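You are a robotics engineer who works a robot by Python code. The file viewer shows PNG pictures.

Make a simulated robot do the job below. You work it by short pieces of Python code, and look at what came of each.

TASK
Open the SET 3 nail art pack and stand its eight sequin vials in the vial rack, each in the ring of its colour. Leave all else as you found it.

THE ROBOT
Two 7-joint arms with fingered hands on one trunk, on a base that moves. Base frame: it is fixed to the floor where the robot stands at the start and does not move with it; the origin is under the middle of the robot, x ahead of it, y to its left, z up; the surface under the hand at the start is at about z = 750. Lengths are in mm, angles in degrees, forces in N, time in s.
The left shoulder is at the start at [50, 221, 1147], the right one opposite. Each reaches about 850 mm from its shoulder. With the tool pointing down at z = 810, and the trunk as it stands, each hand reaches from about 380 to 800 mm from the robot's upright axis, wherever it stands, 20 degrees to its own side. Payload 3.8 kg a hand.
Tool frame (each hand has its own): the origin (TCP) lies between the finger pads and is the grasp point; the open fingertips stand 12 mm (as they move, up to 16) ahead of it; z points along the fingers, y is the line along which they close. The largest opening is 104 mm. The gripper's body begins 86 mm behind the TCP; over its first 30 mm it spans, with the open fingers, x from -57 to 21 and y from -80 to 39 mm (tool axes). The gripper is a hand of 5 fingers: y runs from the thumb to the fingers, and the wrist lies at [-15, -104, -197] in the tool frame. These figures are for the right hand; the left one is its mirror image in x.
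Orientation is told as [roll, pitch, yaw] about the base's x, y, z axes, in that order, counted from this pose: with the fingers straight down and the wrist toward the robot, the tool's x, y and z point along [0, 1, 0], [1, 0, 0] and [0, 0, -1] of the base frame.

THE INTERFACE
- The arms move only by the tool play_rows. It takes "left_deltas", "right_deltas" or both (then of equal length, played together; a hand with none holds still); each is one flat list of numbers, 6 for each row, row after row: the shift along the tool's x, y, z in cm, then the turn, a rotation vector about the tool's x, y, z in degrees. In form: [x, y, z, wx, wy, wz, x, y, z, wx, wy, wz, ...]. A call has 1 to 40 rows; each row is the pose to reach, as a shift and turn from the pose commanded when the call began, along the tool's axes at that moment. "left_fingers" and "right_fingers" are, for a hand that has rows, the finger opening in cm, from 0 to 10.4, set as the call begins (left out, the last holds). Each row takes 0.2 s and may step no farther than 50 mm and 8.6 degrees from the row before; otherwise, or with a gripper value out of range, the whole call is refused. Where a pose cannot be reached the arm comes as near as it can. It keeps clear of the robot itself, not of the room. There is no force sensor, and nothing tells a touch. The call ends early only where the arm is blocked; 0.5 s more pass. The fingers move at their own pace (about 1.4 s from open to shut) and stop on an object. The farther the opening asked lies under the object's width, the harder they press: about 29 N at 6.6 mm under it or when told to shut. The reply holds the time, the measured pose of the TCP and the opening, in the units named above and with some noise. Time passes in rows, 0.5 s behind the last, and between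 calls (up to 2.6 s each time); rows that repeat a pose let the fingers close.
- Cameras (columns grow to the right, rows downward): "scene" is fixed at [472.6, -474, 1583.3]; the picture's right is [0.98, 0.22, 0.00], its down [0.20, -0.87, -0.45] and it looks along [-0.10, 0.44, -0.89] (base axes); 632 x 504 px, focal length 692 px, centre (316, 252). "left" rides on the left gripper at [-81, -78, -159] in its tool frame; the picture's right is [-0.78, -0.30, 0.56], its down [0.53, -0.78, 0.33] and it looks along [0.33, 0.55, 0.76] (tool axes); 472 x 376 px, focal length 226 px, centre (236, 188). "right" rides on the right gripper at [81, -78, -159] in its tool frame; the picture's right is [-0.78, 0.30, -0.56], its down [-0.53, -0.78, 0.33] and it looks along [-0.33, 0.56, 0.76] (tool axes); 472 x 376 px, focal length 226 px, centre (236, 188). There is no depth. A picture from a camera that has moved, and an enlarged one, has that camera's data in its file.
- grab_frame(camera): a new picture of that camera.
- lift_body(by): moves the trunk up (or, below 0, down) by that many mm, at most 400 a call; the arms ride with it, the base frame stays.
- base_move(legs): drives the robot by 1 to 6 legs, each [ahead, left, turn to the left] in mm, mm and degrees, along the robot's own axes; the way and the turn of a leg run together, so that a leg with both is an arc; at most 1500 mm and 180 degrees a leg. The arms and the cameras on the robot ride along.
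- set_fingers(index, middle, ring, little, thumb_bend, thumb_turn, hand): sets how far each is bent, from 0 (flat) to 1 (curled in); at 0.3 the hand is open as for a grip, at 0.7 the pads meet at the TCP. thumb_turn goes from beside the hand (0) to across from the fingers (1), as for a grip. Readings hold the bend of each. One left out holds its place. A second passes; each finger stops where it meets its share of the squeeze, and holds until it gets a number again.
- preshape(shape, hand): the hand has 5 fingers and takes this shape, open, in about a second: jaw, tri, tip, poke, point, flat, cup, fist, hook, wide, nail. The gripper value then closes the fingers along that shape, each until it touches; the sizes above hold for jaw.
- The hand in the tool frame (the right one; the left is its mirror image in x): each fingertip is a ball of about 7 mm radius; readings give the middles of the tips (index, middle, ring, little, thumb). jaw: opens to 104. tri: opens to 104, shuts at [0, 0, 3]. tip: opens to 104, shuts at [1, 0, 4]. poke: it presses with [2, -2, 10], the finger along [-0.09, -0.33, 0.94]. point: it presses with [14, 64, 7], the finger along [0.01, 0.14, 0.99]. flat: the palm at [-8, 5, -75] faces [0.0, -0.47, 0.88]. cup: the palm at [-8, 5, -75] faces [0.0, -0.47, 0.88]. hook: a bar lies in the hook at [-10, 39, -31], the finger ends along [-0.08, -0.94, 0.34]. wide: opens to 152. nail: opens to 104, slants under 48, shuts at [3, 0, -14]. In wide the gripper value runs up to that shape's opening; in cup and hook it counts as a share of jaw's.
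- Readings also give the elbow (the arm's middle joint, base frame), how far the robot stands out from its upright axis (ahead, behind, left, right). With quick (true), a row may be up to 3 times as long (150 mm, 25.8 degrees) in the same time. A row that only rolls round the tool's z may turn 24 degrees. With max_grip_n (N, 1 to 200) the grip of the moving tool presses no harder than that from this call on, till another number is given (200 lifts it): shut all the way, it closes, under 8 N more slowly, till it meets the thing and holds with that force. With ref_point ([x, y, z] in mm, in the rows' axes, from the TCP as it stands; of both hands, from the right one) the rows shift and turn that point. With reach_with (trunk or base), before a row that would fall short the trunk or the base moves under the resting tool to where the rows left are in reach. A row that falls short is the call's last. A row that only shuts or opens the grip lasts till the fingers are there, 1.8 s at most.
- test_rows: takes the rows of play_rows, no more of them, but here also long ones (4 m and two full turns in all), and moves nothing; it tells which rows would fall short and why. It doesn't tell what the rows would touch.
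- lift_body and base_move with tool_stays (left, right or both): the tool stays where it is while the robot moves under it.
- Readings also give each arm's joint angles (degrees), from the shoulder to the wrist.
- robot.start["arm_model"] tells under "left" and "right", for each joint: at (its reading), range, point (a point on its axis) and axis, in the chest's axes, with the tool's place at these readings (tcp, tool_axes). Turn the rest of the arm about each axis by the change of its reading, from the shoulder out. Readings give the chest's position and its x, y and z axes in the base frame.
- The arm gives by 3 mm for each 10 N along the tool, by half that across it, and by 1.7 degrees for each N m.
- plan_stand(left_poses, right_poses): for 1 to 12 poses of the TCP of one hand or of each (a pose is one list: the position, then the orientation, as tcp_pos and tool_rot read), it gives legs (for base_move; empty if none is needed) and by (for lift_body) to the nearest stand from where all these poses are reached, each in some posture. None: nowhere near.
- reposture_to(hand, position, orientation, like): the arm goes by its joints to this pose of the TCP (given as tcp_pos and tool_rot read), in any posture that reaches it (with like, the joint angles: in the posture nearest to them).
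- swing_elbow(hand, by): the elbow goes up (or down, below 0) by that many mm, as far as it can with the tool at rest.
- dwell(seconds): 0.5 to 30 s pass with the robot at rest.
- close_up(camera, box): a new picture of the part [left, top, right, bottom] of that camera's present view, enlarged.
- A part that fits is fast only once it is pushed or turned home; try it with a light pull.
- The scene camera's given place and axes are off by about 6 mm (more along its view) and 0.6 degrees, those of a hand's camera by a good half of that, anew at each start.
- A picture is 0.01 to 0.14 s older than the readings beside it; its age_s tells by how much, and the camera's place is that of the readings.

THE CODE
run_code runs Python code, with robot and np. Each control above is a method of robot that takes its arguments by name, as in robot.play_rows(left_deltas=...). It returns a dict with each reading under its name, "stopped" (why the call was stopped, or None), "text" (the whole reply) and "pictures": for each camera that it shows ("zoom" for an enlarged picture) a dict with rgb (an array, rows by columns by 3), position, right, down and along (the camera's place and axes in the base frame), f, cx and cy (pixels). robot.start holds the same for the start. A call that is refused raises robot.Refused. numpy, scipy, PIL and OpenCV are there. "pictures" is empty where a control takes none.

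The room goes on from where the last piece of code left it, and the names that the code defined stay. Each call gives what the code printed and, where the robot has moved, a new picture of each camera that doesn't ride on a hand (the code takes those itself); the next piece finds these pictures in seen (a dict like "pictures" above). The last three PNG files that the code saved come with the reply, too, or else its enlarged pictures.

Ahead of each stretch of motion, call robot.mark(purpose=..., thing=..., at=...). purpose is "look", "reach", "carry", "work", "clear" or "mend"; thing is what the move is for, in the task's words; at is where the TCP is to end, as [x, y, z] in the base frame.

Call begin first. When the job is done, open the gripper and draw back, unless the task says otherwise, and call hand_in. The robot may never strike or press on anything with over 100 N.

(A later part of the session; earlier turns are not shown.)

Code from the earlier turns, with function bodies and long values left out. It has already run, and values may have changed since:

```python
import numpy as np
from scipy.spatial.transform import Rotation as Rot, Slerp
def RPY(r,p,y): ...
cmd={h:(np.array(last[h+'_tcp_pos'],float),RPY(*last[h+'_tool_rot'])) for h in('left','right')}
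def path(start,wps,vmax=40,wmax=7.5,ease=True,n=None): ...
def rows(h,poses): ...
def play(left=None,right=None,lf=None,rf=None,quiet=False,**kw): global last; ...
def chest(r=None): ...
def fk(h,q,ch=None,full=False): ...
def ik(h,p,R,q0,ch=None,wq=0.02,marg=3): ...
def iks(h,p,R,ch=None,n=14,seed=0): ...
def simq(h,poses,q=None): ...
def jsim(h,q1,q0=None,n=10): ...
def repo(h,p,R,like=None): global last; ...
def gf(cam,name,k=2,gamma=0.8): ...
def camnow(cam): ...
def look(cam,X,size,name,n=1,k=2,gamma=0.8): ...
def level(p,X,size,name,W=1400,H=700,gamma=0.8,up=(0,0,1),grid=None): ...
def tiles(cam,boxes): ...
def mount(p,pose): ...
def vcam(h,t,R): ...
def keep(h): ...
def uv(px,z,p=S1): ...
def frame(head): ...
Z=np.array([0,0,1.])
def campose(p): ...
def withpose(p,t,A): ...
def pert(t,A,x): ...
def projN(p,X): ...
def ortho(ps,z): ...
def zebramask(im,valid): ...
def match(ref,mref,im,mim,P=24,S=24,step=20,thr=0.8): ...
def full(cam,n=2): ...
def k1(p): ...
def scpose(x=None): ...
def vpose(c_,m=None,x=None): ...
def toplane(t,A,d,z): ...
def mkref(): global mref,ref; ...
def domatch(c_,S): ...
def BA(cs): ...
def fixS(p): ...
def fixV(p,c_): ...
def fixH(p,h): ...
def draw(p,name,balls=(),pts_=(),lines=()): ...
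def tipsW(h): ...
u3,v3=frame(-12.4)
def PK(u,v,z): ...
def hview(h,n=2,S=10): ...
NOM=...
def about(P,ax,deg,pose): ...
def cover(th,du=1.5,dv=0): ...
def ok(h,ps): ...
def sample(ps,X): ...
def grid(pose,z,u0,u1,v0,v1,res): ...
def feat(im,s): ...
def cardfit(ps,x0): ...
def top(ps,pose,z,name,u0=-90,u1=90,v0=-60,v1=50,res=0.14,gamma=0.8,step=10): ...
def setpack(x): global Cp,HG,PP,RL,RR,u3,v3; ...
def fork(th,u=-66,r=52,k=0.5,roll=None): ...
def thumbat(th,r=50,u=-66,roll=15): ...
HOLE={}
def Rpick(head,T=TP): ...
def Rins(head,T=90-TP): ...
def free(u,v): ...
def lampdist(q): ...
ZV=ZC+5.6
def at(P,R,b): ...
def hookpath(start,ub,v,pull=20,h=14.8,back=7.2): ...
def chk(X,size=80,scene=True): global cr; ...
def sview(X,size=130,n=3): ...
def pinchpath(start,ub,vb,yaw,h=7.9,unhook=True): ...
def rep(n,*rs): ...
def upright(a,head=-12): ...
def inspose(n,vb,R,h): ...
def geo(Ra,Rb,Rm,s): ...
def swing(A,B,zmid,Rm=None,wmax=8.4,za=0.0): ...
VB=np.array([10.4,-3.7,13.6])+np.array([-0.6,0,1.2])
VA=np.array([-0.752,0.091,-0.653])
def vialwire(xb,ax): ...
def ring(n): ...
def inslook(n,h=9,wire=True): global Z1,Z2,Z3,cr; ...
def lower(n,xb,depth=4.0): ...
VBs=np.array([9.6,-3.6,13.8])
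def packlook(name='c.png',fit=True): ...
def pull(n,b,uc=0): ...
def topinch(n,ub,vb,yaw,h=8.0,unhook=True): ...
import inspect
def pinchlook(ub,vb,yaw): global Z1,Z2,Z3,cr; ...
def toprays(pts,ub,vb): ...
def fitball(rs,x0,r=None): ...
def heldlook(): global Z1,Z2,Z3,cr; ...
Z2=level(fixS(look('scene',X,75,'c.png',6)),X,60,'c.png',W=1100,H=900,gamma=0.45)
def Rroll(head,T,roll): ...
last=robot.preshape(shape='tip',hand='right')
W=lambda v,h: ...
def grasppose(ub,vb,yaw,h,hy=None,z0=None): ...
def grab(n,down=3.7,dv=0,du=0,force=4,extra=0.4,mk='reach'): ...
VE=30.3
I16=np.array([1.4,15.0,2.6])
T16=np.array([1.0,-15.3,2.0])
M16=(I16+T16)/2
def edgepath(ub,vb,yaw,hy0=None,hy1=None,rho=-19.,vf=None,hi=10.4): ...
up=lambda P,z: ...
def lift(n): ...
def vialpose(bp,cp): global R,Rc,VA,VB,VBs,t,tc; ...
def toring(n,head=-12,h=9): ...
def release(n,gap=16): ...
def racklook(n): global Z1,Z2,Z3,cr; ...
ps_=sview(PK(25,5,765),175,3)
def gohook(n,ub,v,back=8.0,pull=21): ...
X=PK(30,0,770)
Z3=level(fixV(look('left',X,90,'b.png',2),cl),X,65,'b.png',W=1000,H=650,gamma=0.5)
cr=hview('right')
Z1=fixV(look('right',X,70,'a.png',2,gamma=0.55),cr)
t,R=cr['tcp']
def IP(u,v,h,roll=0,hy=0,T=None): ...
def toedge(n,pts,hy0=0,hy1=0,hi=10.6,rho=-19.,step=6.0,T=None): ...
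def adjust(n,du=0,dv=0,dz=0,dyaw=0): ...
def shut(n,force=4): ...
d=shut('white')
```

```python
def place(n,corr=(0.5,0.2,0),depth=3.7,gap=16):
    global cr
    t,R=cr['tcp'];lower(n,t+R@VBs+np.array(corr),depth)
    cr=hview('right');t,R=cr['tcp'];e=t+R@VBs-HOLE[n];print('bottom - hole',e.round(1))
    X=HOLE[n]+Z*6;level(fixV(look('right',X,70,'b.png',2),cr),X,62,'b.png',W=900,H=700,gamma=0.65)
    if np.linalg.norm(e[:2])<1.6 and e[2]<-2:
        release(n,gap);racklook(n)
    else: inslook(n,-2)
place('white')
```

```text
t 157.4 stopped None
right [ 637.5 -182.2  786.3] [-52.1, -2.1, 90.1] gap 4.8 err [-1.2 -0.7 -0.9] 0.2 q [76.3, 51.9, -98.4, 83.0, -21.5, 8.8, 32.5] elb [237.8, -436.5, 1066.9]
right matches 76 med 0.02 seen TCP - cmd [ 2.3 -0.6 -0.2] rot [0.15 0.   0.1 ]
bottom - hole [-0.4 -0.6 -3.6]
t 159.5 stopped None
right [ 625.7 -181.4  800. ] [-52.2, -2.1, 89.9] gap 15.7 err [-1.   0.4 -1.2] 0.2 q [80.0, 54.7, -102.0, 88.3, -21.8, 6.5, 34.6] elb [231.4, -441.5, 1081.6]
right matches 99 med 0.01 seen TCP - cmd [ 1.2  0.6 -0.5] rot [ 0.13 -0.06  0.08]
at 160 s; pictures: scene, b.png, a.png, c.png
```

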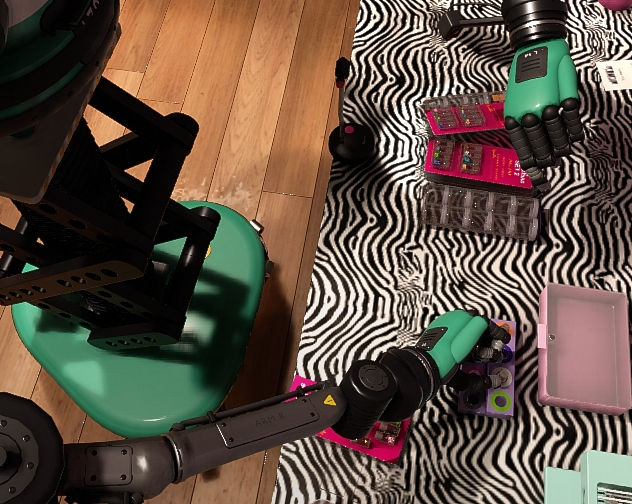

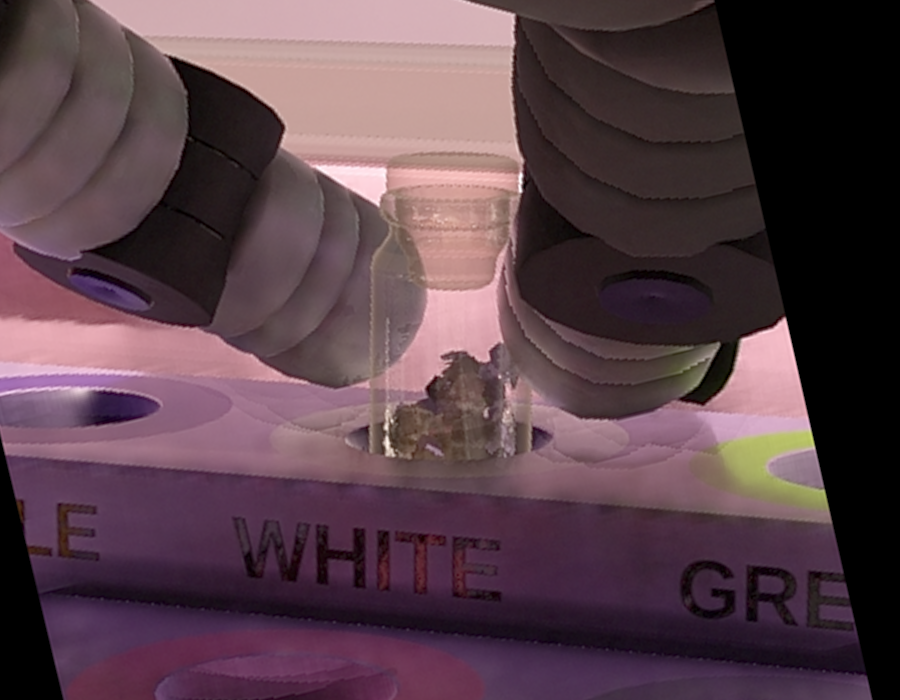

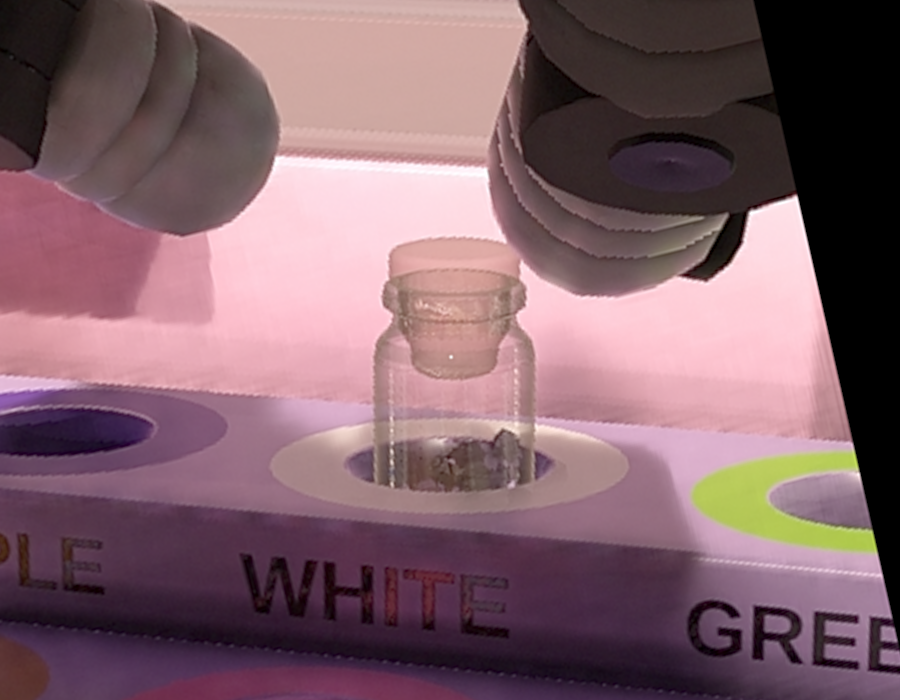

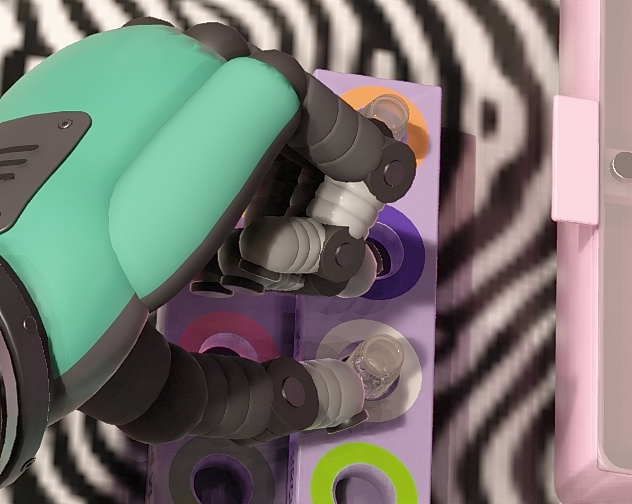

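```python
c=PK(0,2.3,0);setpack(np.array([c[0],c[1],PP[2]]))
def goback(n,S,dz=11):
    B=(S[0]+Z*dz,S[1]);ps=swing(cmd['right'],B,835)
    assert ok('right',ps)
    robot.mark(purpose='reach',thing=n+' sequin vial',at=[float(x) for x in S[0]])
    play(right=ps)
S=IP(25.5,-32.3,11.4,0,4)
goback('gold',S)
cr=hview('right');t,R=cr['tcp'];X=t+R@np.array([5,0,-8.])
Z1=fixV(look('right',X,85,'a.png',3,gamma=0.5),cr)
Z2=level(fixS(look('scene',X,95,'b.png',3)),X,75,'b.png',W=900,H=1000,gamma=0.5)
ps_=sview(PK(35,-5,765),150,3);top([ps_],PP,ZV,'c.png',-10,85,-45,40,0.09,0.6,step=5)
```

```text
right hand would fall short: row 24 (row 24: joint 3, 5 at its end (1 is at the shoulder); short by 2.0 mm and 171.0 degrees; another posture of the arm reaches the last pose; with reach_with the robot looks for a place from which the rows are in reach)
right fingertips at the last pose, as now bent (base frame): [[487.0, -306.0, 783.0], [450.0, -284.0, 819.0], [433.0, -280.0, 814.0], [420.0, -278.0, 813.0], [489.0, -275.0, 784.0]]
Traceback (most recent call last):
  File "code117", line 9, in <module>
    goback('gold',S)
    ~~~~~~^^^^^^^^^^
  File "code117", line 5, in goback
    assert ok('right',ps)
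           ~~^^^^^^^^^^^^
AssertionError
at 160 s; pictures: scene
```

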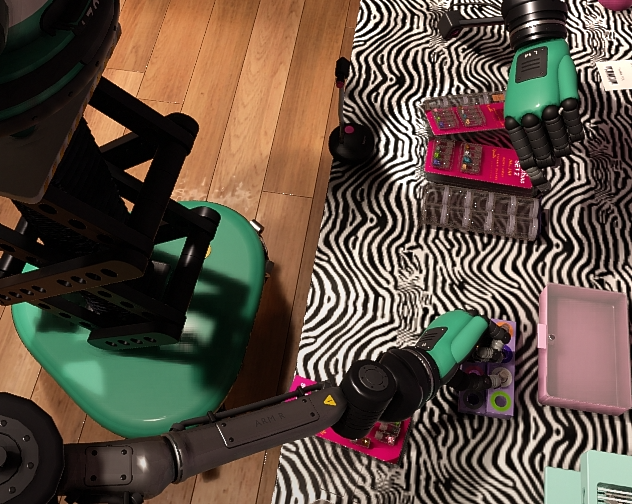

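```python
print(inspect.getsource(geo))
B=(S[0]+Z*11,S[1])
def okq(ps):
    r=robot.test_rows(right_deltas=rows('right',ps));return 'every row is in reach' in r['text'],r['text'][:170]
for Rm in [(0,-42,-10),(0,-42,0),(0,-42,-20),(0,-30,-10),(0,-50,-10),(0,-20,-10),(0,-10,0),(0,-55,0),(-10,-42,-10),(10,-42,-10)]:
    ps=swing(cmd['right'],B,835,Rm=RPY(*Rm));print(Rm,len(ps),okq(ps))
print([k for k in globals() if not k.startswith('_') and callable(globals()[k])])
```

```text
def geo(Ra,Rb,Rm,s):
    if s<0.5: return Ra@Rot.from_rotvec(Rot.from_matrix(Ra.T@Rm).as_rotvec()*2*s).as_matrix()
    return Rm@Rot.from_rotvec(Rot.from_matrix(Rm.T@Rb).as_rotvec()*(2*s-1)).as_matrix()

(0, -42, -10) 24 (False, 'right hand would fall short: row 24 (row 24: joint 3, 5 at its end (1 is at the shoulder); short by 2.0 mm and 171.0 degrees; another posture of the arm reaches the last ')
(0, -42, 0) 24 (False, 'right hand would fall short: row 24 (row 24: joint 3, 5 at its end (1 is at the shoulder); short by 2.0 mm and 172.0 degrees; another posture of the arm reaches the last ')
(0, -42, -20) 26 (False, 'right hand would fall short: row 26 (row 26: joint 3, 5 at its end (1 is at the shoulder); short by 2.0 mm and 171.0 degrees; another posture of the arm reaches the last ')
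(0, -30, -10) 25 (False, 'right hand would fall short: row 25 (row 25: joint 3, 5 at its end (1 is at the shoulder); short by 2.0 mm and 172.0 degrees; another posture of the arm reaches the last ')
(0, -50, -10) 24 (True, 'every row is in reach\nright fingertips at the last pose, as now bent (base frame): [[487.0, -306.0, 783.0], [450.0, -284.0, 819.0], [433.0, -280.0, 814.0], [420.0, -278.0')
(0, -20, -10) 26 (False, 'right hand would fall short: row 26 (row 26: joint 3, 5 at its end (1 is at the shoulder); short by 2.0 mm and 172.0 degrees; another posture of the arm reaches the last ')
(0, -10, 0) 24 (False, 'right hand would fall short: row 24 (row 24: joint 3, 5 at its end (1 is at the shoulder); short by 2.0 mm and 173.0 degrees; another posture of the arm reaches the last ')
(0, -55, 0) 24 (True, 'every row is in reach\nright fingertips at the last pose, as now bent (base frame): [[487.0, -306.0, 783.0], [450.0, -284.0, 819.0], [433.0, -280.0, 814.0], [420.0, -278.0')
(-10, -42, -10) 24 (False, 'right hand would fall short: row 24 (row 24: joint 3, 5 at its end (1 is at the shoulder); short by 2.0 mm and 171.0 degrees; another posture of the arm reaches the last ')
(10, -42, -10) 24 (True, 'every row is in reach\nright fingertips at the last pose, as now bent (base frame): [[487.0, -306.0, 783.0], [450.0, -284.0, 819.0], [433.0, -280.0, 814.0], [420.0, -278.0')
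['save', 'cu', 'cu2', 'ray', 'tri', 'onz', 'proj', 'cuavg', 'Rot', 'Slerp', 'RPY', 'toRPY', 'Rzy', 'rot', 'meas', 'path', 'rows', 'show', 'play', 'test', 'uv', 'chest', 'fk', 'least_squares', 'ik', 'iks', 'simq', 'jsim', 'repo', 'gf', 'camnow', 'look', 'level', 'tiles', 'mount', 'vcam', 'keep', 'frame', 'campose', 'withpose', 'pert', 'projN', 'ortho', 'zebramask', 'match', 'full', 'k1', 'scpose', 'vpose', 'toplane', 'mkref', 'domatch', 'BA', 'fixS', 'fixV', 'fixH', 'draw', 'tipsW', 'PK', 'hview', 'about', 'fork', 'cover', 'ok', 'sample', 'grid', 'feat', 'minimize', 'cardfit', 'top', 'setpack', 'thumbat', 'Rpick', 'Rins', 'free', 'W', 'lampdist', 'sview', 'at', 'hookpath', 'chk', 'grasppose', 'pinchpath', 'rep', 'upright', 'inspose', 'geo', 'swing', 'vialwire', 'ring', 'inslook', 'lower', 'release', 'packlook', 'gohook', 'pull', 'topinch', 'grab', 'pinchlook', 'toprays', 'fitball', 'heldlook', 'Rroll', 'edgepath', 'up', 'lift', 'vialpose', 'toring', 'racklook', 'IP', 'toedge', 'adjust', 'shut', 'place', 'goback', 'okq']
at 160 s; pictures: scene
```

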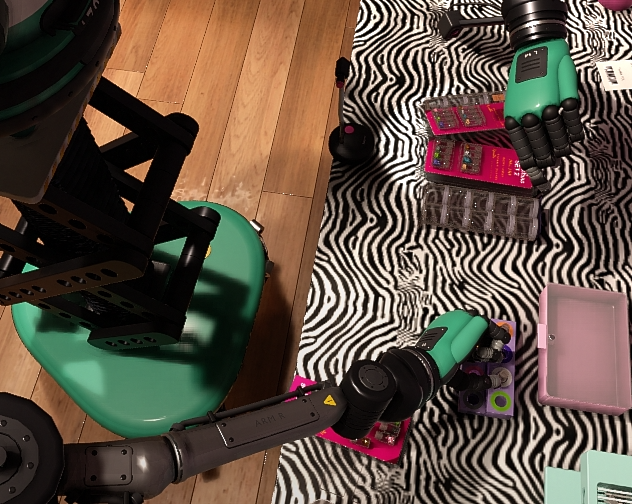

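```python
for Rm in [(0,-46,-10),(0,-55,-10),(0,-60,-10),(0,-65,-5),(10,-55,-5),(20,-55,-5),(-10,-55,-5),(-20,-55,-5),(0,-55,10),(0,-55,-20)]:
    ps=swing(cmd['right'],B,835,Rm=RPY(*Rm));print(Rm,len(ps),okq(ps)[0],'lowest camera',round(min((p+R@NOM['right'][0])[2] for p,R in ps)))
```

```text
(0, -46, -10) 24 False lowest camera 835
(0, -55, -10) 24 True lowest camera 827
(0, -60, -10) 24 True lowest camera 820
(0, -65, -5) 23 True lowest camera 814
(10, -55, -5) 23 True lowest camera 834
(20, -55, -5) 24 True lowest camera 835
(-10, -55, -5) 24 True lowest camera 824
(-20, -55, -5) 24 False lowest camera 817
(0, -55, 10) 25 True lowest camera 835
(0, -55, -20) 26 True lowest camera 822
at 160 s; pictures: scene
```

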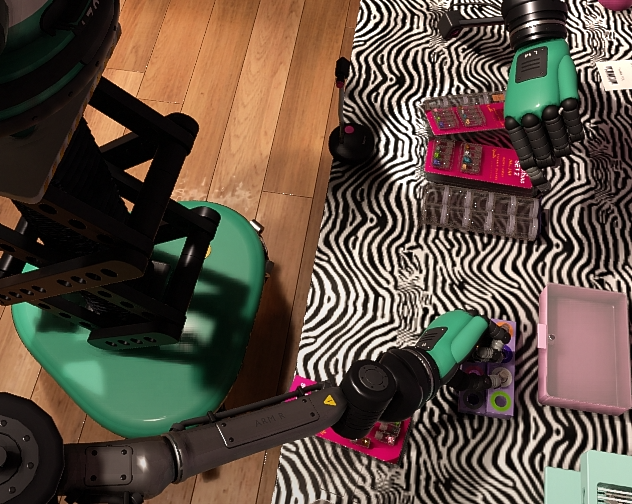

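```python
KEY=dict(wrist=([-15,-104,-197],48),cam=([81,-78,-159],22),thumbbase=([0,-50,-85],24),thumbIP=([0,-30,-18],10),little=([-50,22,-48],9),ring=([-30,22,-33],9),palm=([-40,0,-110],25),ti=(I16,9),th=(T16,9))
def lowest(ps):
    return {k:int(min((p+R@np.array(v[0],float))[2]-v[1] for p,R in ps)) for k,v in KEY.items()}
def bestswing(A,B):
    for Rm in[(12,-56,-5),(0,-42,-10),(10,-50,-10),(20,-60,-5)] if A[0][0]>580 and last['right_joint angles'][5]>-8 else [(0,-42,-10),(10,-50,-10),(12,-56,-5)]:
        ps=swing(A,B,838,Rm=RPY(*Rm))
        if okq(ps)[0]: print(Rm,len(ps),lowest(ps));return ps
    raise Exception('no swing')
def goback(n,S,dz=11):
    ps=bestswing(cmd['right'],(S[0]+Z*dz,S[1]))
    assert min(lowest(ps).values())>772
    robot.mark(purpose='reach',thing=n+' sequin vial',at=[float(x) for x in S[0]])
    play(right=ps)
goback('gold',S)
cr=hview('right');t,R=cr['tcp'];X=t+R@np.array([5,0,-8.])
Z1=fixV(look('right',X,85,'a.png',3,gamma=0.5),cr)
Z2=level(fixS(look('scene',X,110,'b.png',3)),X,80,'b.png',W=900,H=1000,gamma=0.5)
ps_=sview(PK(35,-5,765),150,3);top([ps_],PP,ZV,'c.png',-10,85,-45,40,0.09,0.6,step=5)
```

```text
(12, -56, -5) 24 {'wrist': 809, 'cam': 812, 'thumbbase': 819, 'thumbIP': 790, 'little': 784, 'ring': 784, 'palm': 823, 'ti': 776, 'th': 776}
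t 166.4 stopped None
right [ 485.3 -289.5  785. ] [38.2, -0.1, -93.5] gap 15.7 err [-0.3  1.  -1.3] 0.2 q [3.1, 12.6, -14.3, 116.3, -36.8, -88.9, 118.3] elb [53.4, -278.8, 856.3]
right matches 50 med 0.02 seen TCP - cmd [ 1.3  0.7 -1.9] rot [-0.18 -0.11 -0.04]
at 166 s; pictures: scene, a.png, b.png, c.png
```

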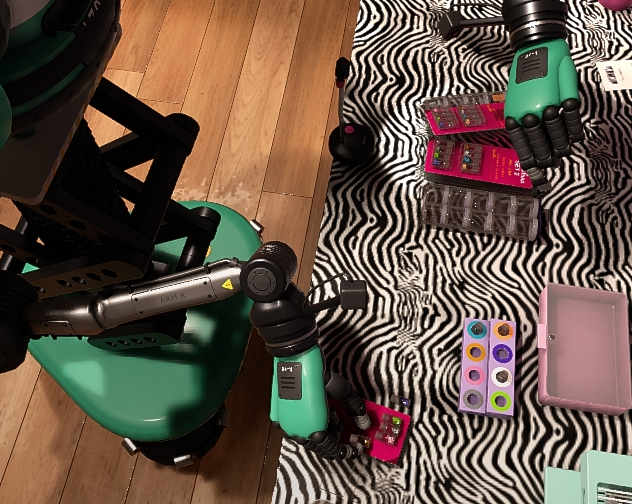

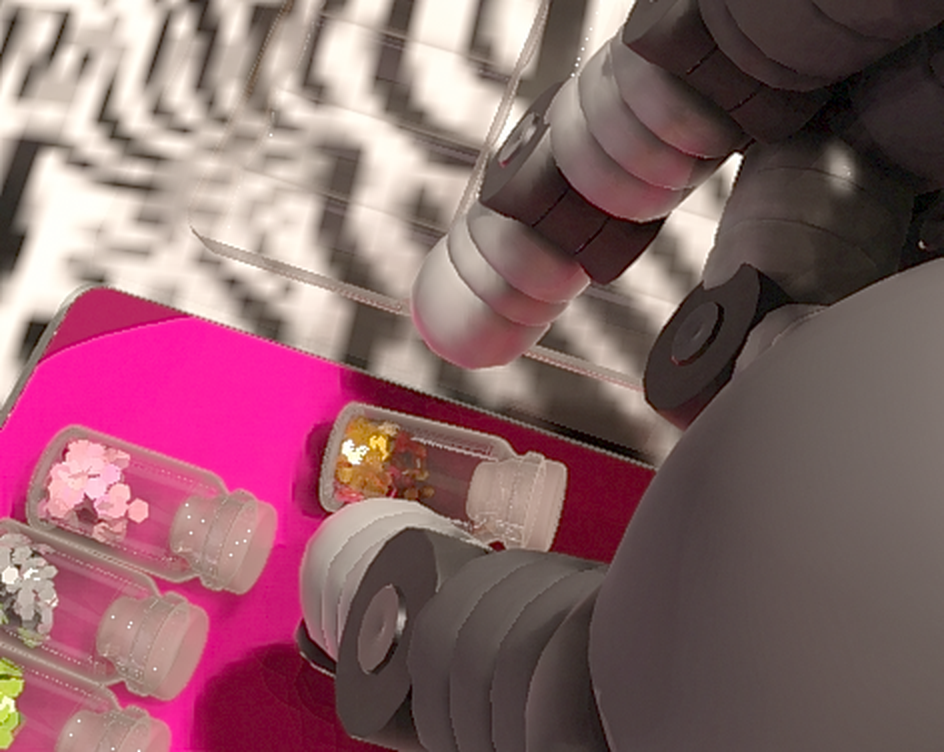

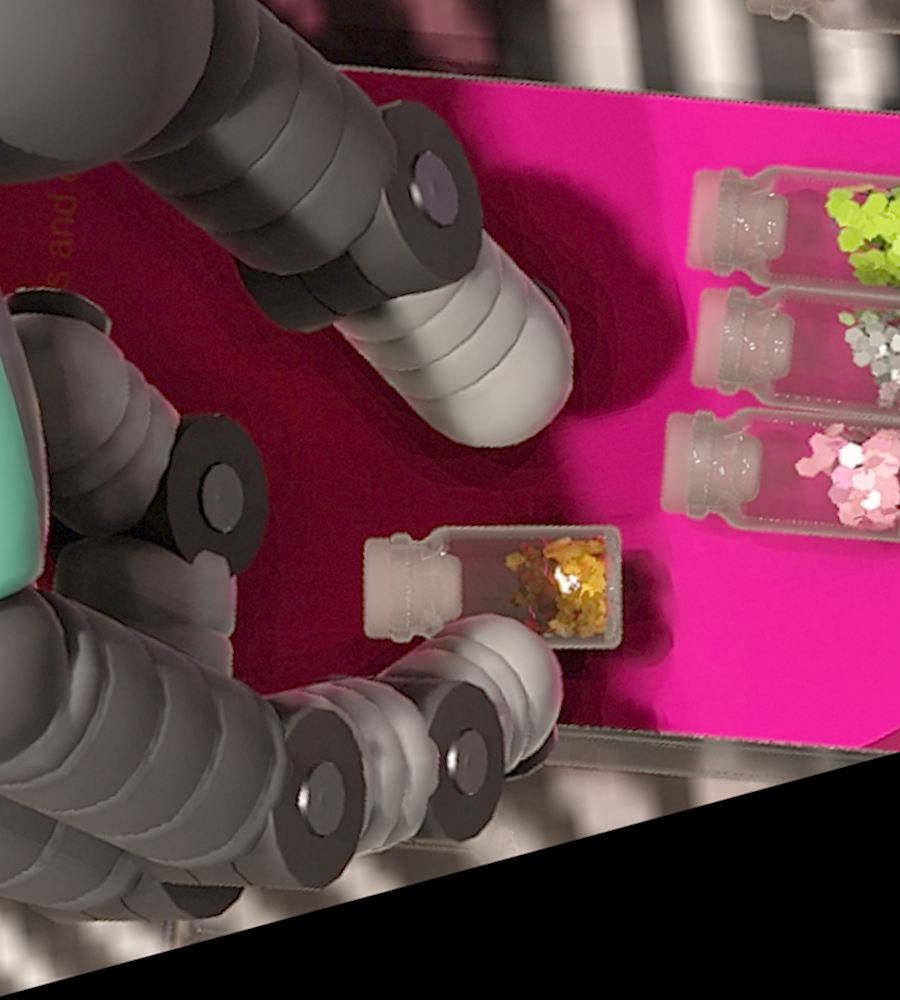

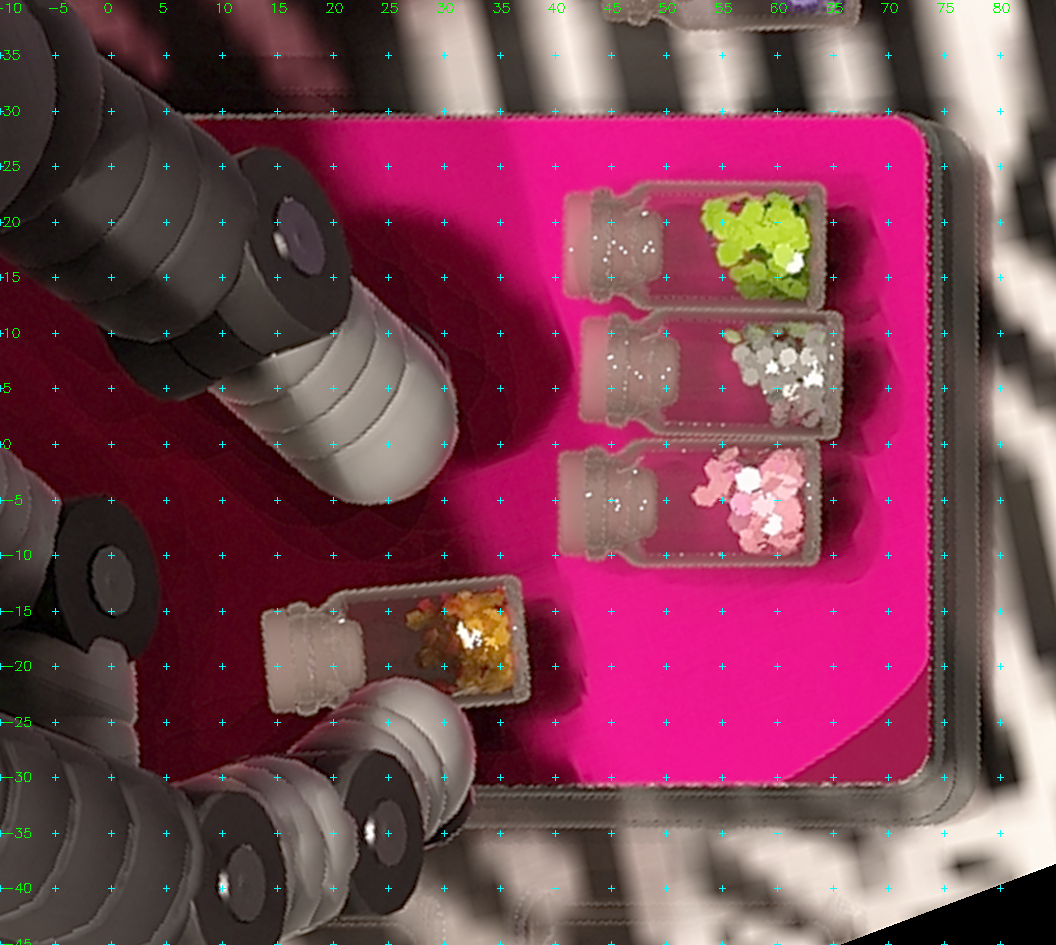

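```python
t,R=cr['tcp'];tc,Rc=cmd['right']
for n,p1,p2 in(('idxDIP',(522,138),(468,762)),('thIP',(383,627),(435,188)),('midDIP',(697,333),(222,497))): rep(n,(Z1,*p1),(Z2,*p2))
c=PK(0,0.6,0);setpack(np.array([c[0],c[1],PP[2]]))
def toedge(n,pts,hy0=0,hy1=0,hi=10.8,rho=-19.,step=6.0,T=None,pre=(),over=0.):
    """pts: way of the index ball (u,v) over the card; the last one gives u only, v is fixed by the edge"""
    vf=VE+over-0.3-15.15*np.cos(np.radians(rho))*np.cos(np.radians(hy1));h1=5.95+15.15*np.sin(np.radians(-rho))
    P=np.array(list(pts[:-1])+[(pts[-1],vf)],float);v0=P[0,1];L=vf-v0
    k=max(int(np.ceil((L-10.5)/step)),0)
    rems=(list(np.linspace(L,10.5,k+1)[1:]) if k else [])+[x for x in(7.,3.8,1.3,0.) if x<L]
    if k>1: rems=[L-2.5]+rems
    out=list(pre)
    for r in rems:
        v=vf-r;g=np.clip(1-r/10.5,0,1)
        out.append(IP(np.interp(v,P[:,1],P[:,0]),v,hi+(h1-hi)*g,rho*g,hy0+(hy1-hy0)*(1-r/L),T))
    assert ok('right',out)
    robot.mark(purpose='work',thing=n+' sequin vial',at=[float(x) for x in out[-1][0]])
    play(right=out)
toedge('gold',[(26,-33),(25,-15),23.0],hy0=4,hy1=0,hi=11.0,pre=[IP(26,-33.3,16.5,0,4),IP(26,-33.3,12.2,0,4)],over=0.5)
pinchlook(36,30,0)
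```

```text
idxDIP [ 486.3 -314.6  798.7] [0.2, 0.2] tool(seen) [  9.5  24.8 -10.6] tool(cmd) [ 9.3 24.  -8.5]
thIP [ 485.5 -264.   804.7] [0.2, 0.2] tool(seen) [ 10.2 -25.7 -17.9] tool(cmd) [ 10.  -26.5 -15.6]
midDIP [ 465.8 -292.3  809.3] [0.1, 0.1] tool(seen) [ -1.1   3.8 -32.5] tool(cmd) [ -1.3   3.  -30.3]
t 169.7 stopped None
right [ 489.7 -242.8  769.2] [38.4, -19.0, -97.7] gap 15.7 err [-0.8 -0.9 -0.6] 0.4 q [14.3, 12.0, -34.4, 99.0, -54.0, -102.5, 127.4] elb [107.5, -264.1, 856.6]
right matches 36 med 0.01 seen TCP - cmd [ 0.7  0.3 -1.7] rot [ 0.11 -0.29 -0.03]
index [22.2 16.   8.6] thumb [21.5 45.6 -0.9] apart 31.0 gap 15.7
at 170 s; pictures: scene, b.png, c.png, a.png
```

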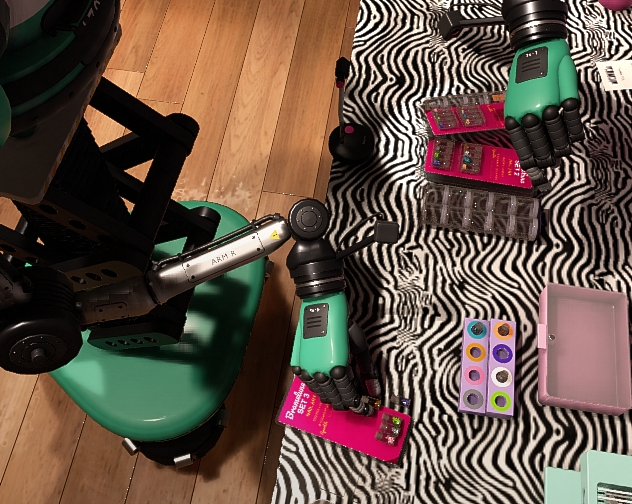

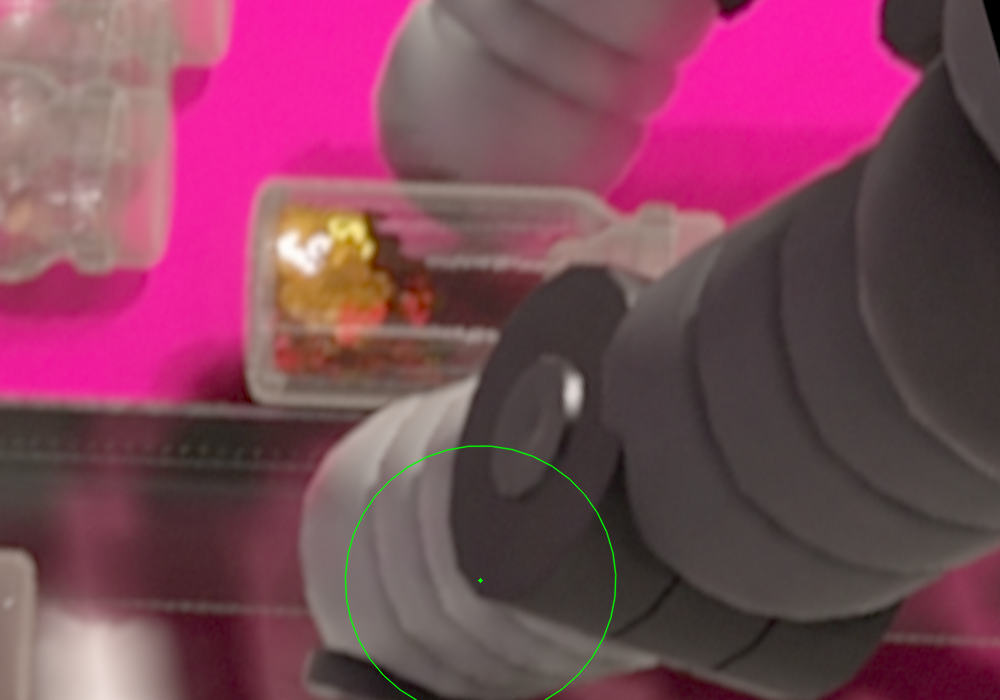

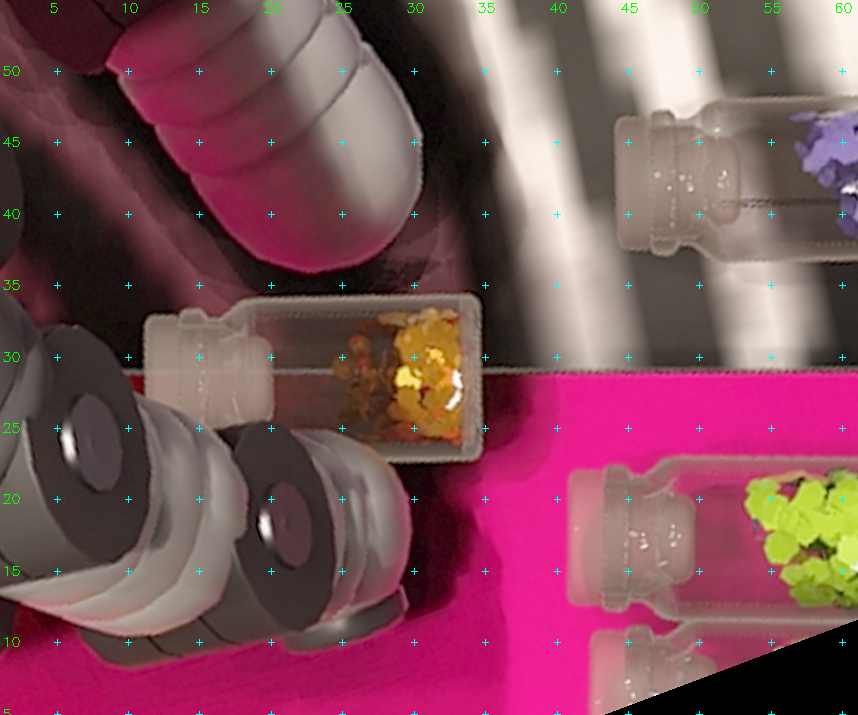

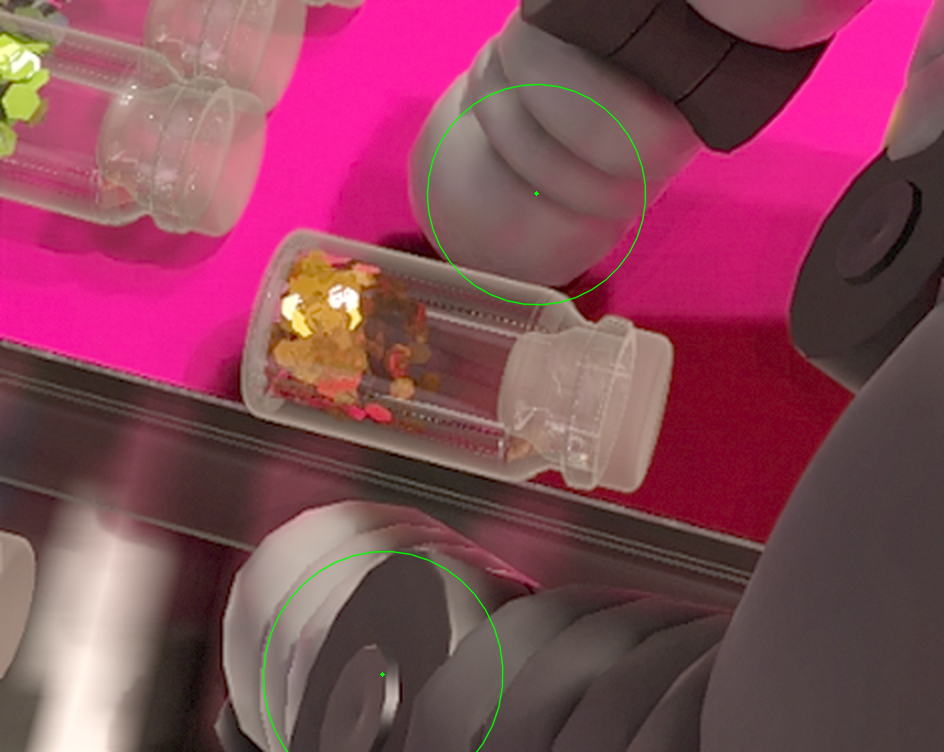

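```python
adjust('gold',du=-2.5,dv=-0.2,dz=0.4)
d=shut('gold')
if 20<d<26: lift('gold')
else: pinchlook(35,30,0)
```

```text
t 170.2 stopped None
right [ 487.9 -240.9  768.3] [37.7, -19.0, -97.3] gap 15.7 err [-0.1  0.9 -1.9] 0.3 q [13.9, 12.1, -34.4, 99.4, -53.9, -102.8, 127.0] elb [104.4, -264.8, 863.8]
t 171.5 stopped None
right [ 488.1 -240.7  768.3] [37.7, -19.0, -97.3] gap 7.1 err [ 0.1  1.1 -1.9] 0.3 q [13.9, 12.1, -34.4, 99.4, -53.9, -102.8, 127.0] elb [104.4, -264.8, 863.8]
[ 0.9 10.4  4. ] [  0.4 -11.5   2.9] 21.9 [0.66, 0.97, 0.99, 1.0, 0.67, 1.0]
t 172.8 stopped None
right [ 488.  -240.2  795.6] [37.7, -19.0, -97.3] gap 8.1 err [-0.3 -0.4 -0.6] 0.3 q [15.1, 12.7, -34.7, 103.2, -53.6, -105.6, 123.4] elb [109.1, -268.6, 864.7]
[ 0.9 10.4  4. ] [  0.4 -11.5   2.9] 21.9 [0.66, 0.98, 1.0, 1.0, 0.67, 1.0]
right matches 59 med 0.01 seen TCP - cmd [ 0.3 -0.4 -2. ] rot [0.03 0.23 0.01]
at 173 s; pictures: scene, a.png, b.png, c.png
```

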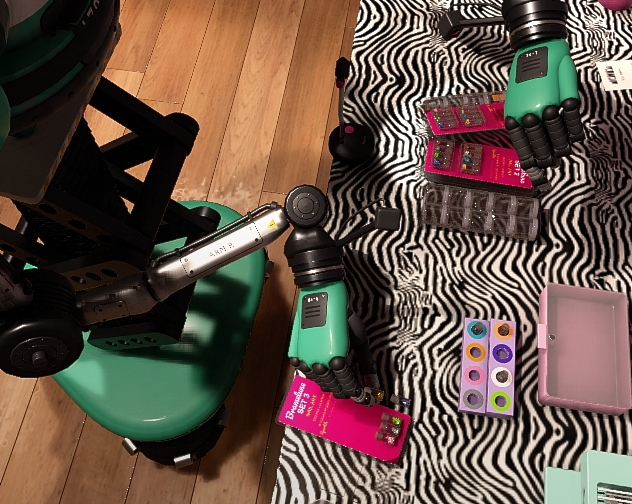

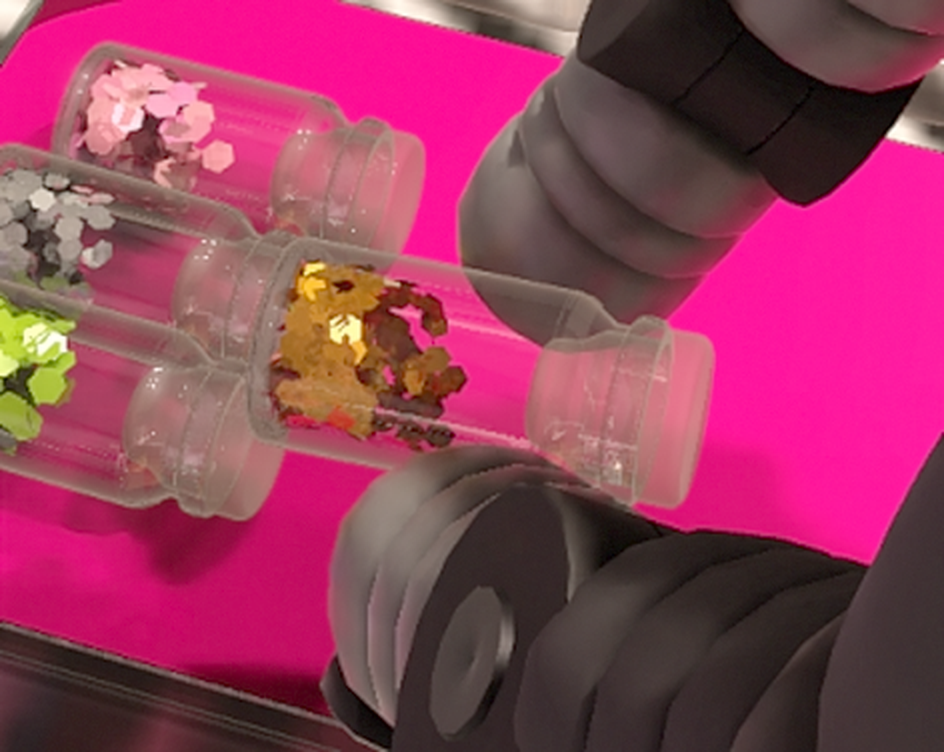

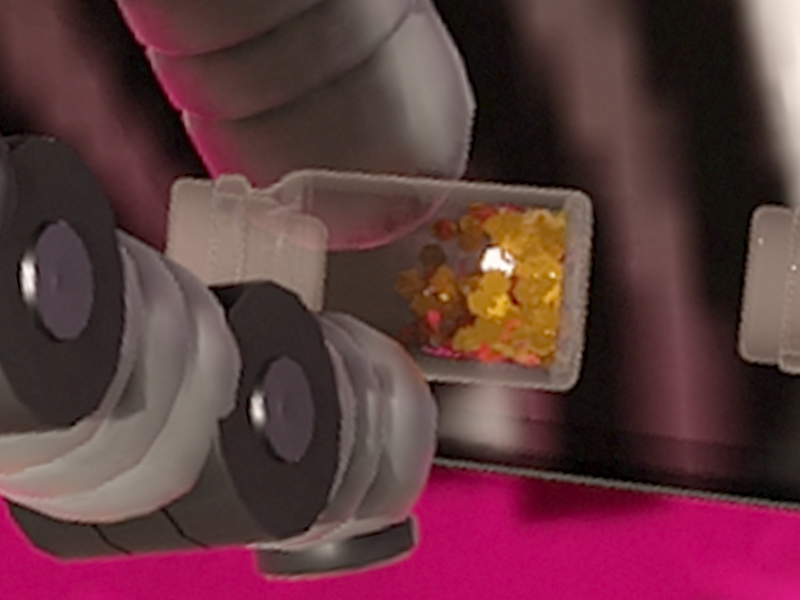

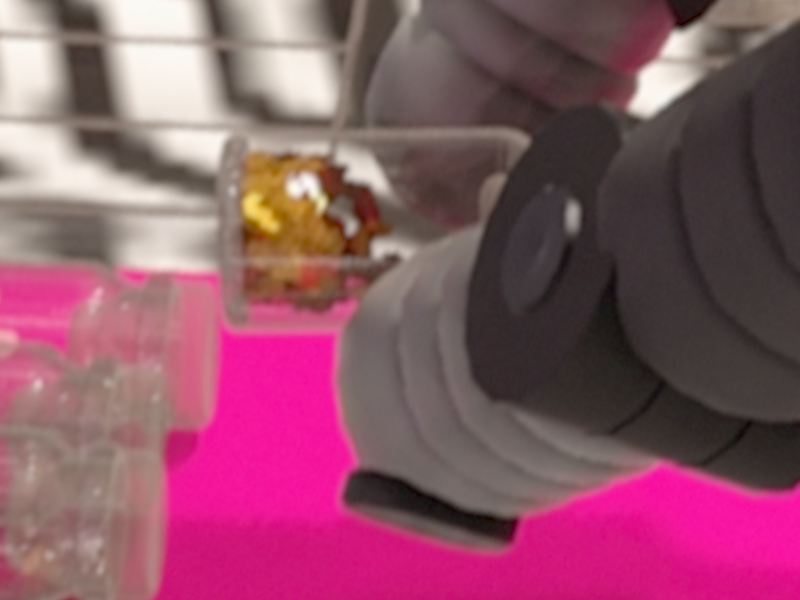

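```python
vialpose([(Z1,277,338),(Z2,585,291),(Z3,228,232)],[(Z1,686,420),(Z2,165,259),(Z3,640,224)])
def fingerpts(gap):
    e=(gap-16)/2;out=[]
    for chain,sg in(([([1.4,15,2.6],7.2,1),([2.0,24.8,-10.6],7.6,0.75),([3.5,31.5,-27],8.3,0.45),([5,36,-50],9,0.2)],1),([([1,-15.3,2],7.5,1),([1.5,-25.7,-17.9],8.8,0.7),([0,-38,-45],11,0.35)],-1)):
        for (a,ra,ka),(b_,rb,kb) in zip(chain[:-1],chain[1:]):
            for f in np.linspace(0,1,8):
                p=np.array(a)*(1-f)+np.array(b_)*f;p[1]+=sg*e*(ka*(1-f)+kb*f);out.append((p,ra*(1-f)+rb*f,sg))
        out+= [(np.array(chain[0][0])+[x,sg*(5.5+e),4.0],1.5,sg) for x in(-4.5,0,4.5)]
        J,rj=np.array(chain[1][0]),chain[1][1]
        out+= [(J+[rj-1,sg*e*0.7+(rj-1)*np.cos(a),(rj-1)*np.sin(a)],1.0,sg) for a in np.linspace(0,6.28,12)]
    return out
def clear(P,m,gap):
    best={1:99,-1:99}
    for p,r,sg in fingerpts(gap):
        x=P[0]+P[1]@p-HOLE[m];rr=np.hypot(*x[:2]);ds=[]
        for R_,top_ in((5.65,8.0),(5.0,12.5),(4.7,14.8)):
            ds.append(np.hypot(max(rr-R_,0),max(x[2]-top_,0))-r)
        best[sg]=min(best[sg],min(ds))
    return round(min(best.values()),1)
def survey(n,others,heads=(-12,-4,4,12,20),depth=4):
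    for hd in heads:
        P=inspose(n,VBs,upright(VA,hd),-depth)
        print(hd,{m:[clear(P,m,g) for g in(9,14,16)] for m in others})
survey('gold',['teal','white','orange'])
```

```text
bottom [ 505.4 -242.2  794.2] [0.2, 0.4, 0.3] tool(seen) [13.4 -0.2 10.3] tool(cmd) [12.4 -0.5 12.2]
cap [ 482.4 -240.6  795. ] [0.4, 0.1, 0.3] tool(seen) [-4.6  1.4 -4. ] tool(cmd) [-5.5  1.1 -2.2]
len 23.1
VA [-0.781  0.067 -0.622] VBs [13.4 -0.2 10.3]
GD 14.2 pinch - axis [-1.3 -1.3  1.5]
-12 {'teal': [np.float64(-1.9), np.float64(-3.1), np.float64(-3.5)], 'white': [np.float64(23.8), np.float64(23.7), np.float64(23.7)], 'orange': [np.float64(18.4), np.float64(16.3), np.float64(15.6)]}
-4 {'teal': [np.float64(-0.5), np.float64(-2.0), np.float64(-2.5)], 'white': [np.float64(21.4), np.float64(20.9), np.float64(20.8)], 'orange': [np.float64(19.0), np.float64(17.4), np.float64(16.8)]}
4 {'teal': [np.float64(1.5), np.float64(-0.1), np.float64(-0.7)], 'white': [np.float64(19.4), np.float64(18.4), np.float64(18.1)], 'orange': [np.float64(20.2), np.float64(19.0), np.float64(18.6)]}
12 {'teal': [np.float64(3.6), np.float64(2.0), np.float64(1.4)], 'white': [np.float64(17.8), np.float64(16.3), np.float64(15.8)], 'orange': [np.float64(21.8), np.float64(21.1), np.float64(20.9)]}
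20 {'teal': [np.float64(5.6), np.float64(3.6), np.float64(2.7)], 'white': [np.float64(16.8), np.float64(14.8), np.float64(14.1)], 'orange': [np.float64(23.8), np.float64(23.5), np.float64(23.5)]}
at 173 s; pictures: a.png, b.png, c.png
```

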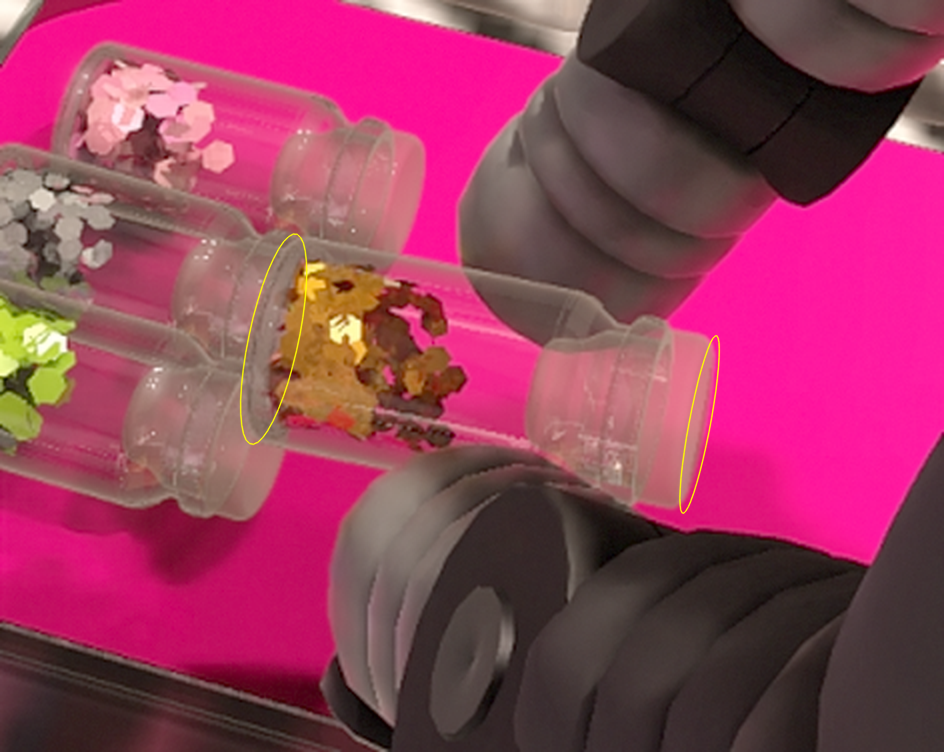

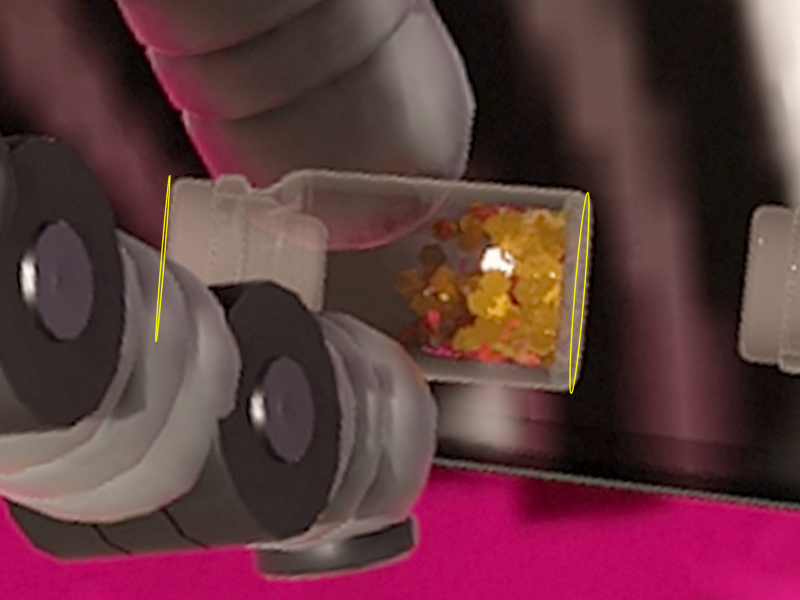

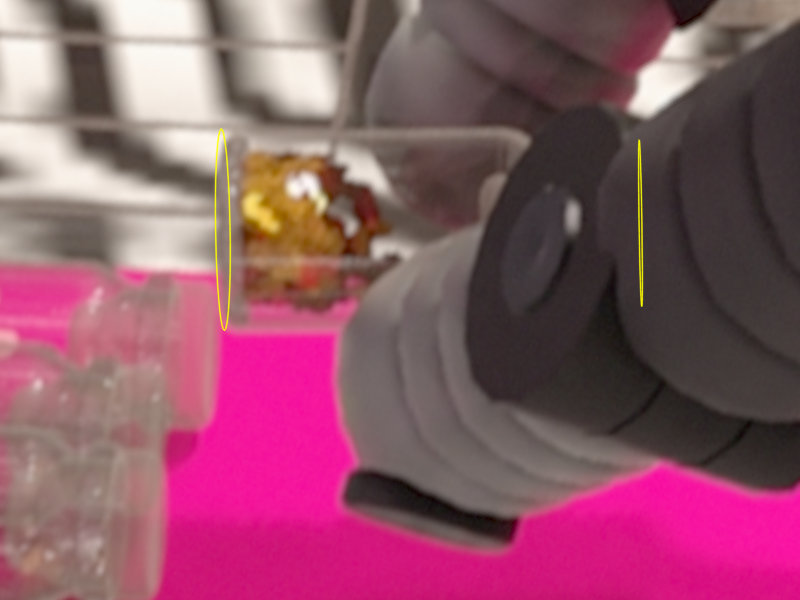

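```python
def toring(n,head=-12,h=9):
    RI=upright(VA,head);B=inspose(n,VB,RI,h);B=(B[0]-np.array([1.0,-0.3,0]),B[1])
    ps=bestswing(cmd['right'],B)
    assert min(lowest(ps).values())>772
    robot.mark(purpose='carry',thing=n+' sequin vial',at=[float(x) for x in B[0]])
    play(right=ps)
    f=np.array(last['right_fingertips']);print(f[0],f[4],np.linalg.norm(f[0]-f[4]).round(1))
    inslook(n,h)
toring('gold',head=13)
```

```text
(0, -42, -10) 26 {'wrist': 852, 'cam': 800, 'thumbbase': 817, 'thumbIP': 790, 'little': 808, 'ring': 808, 'palm': 836, 'ti': 781, 'th': 779}
t 178.3 stopped None
right [ 607.5 -154.6  791.3] [-51.7, -3.9, 103.2] gap 8.2 err [ 0.8 -0.8 -0.5] 0.3 q [51.2, 50.3, -61.8, 83.7, -58.7, 30.8, 49.8] elb [201.9, -424.8, 1003.3]
[ 0.9 10.4  4. ] [  0.4 -11.5   2.9] 21.9
right matches 125 med 0.01 seen TCP - cmd [ 2.8 -0.1 -0.4] rot [ 0.13 -0.23  0.17]
predicted bottom - hole [ 0.5 -0.1  8.9] axis [-0.004 -0.002  1.   ]
at 178 s; pictures: scene, a.png, b.png, c.png
```

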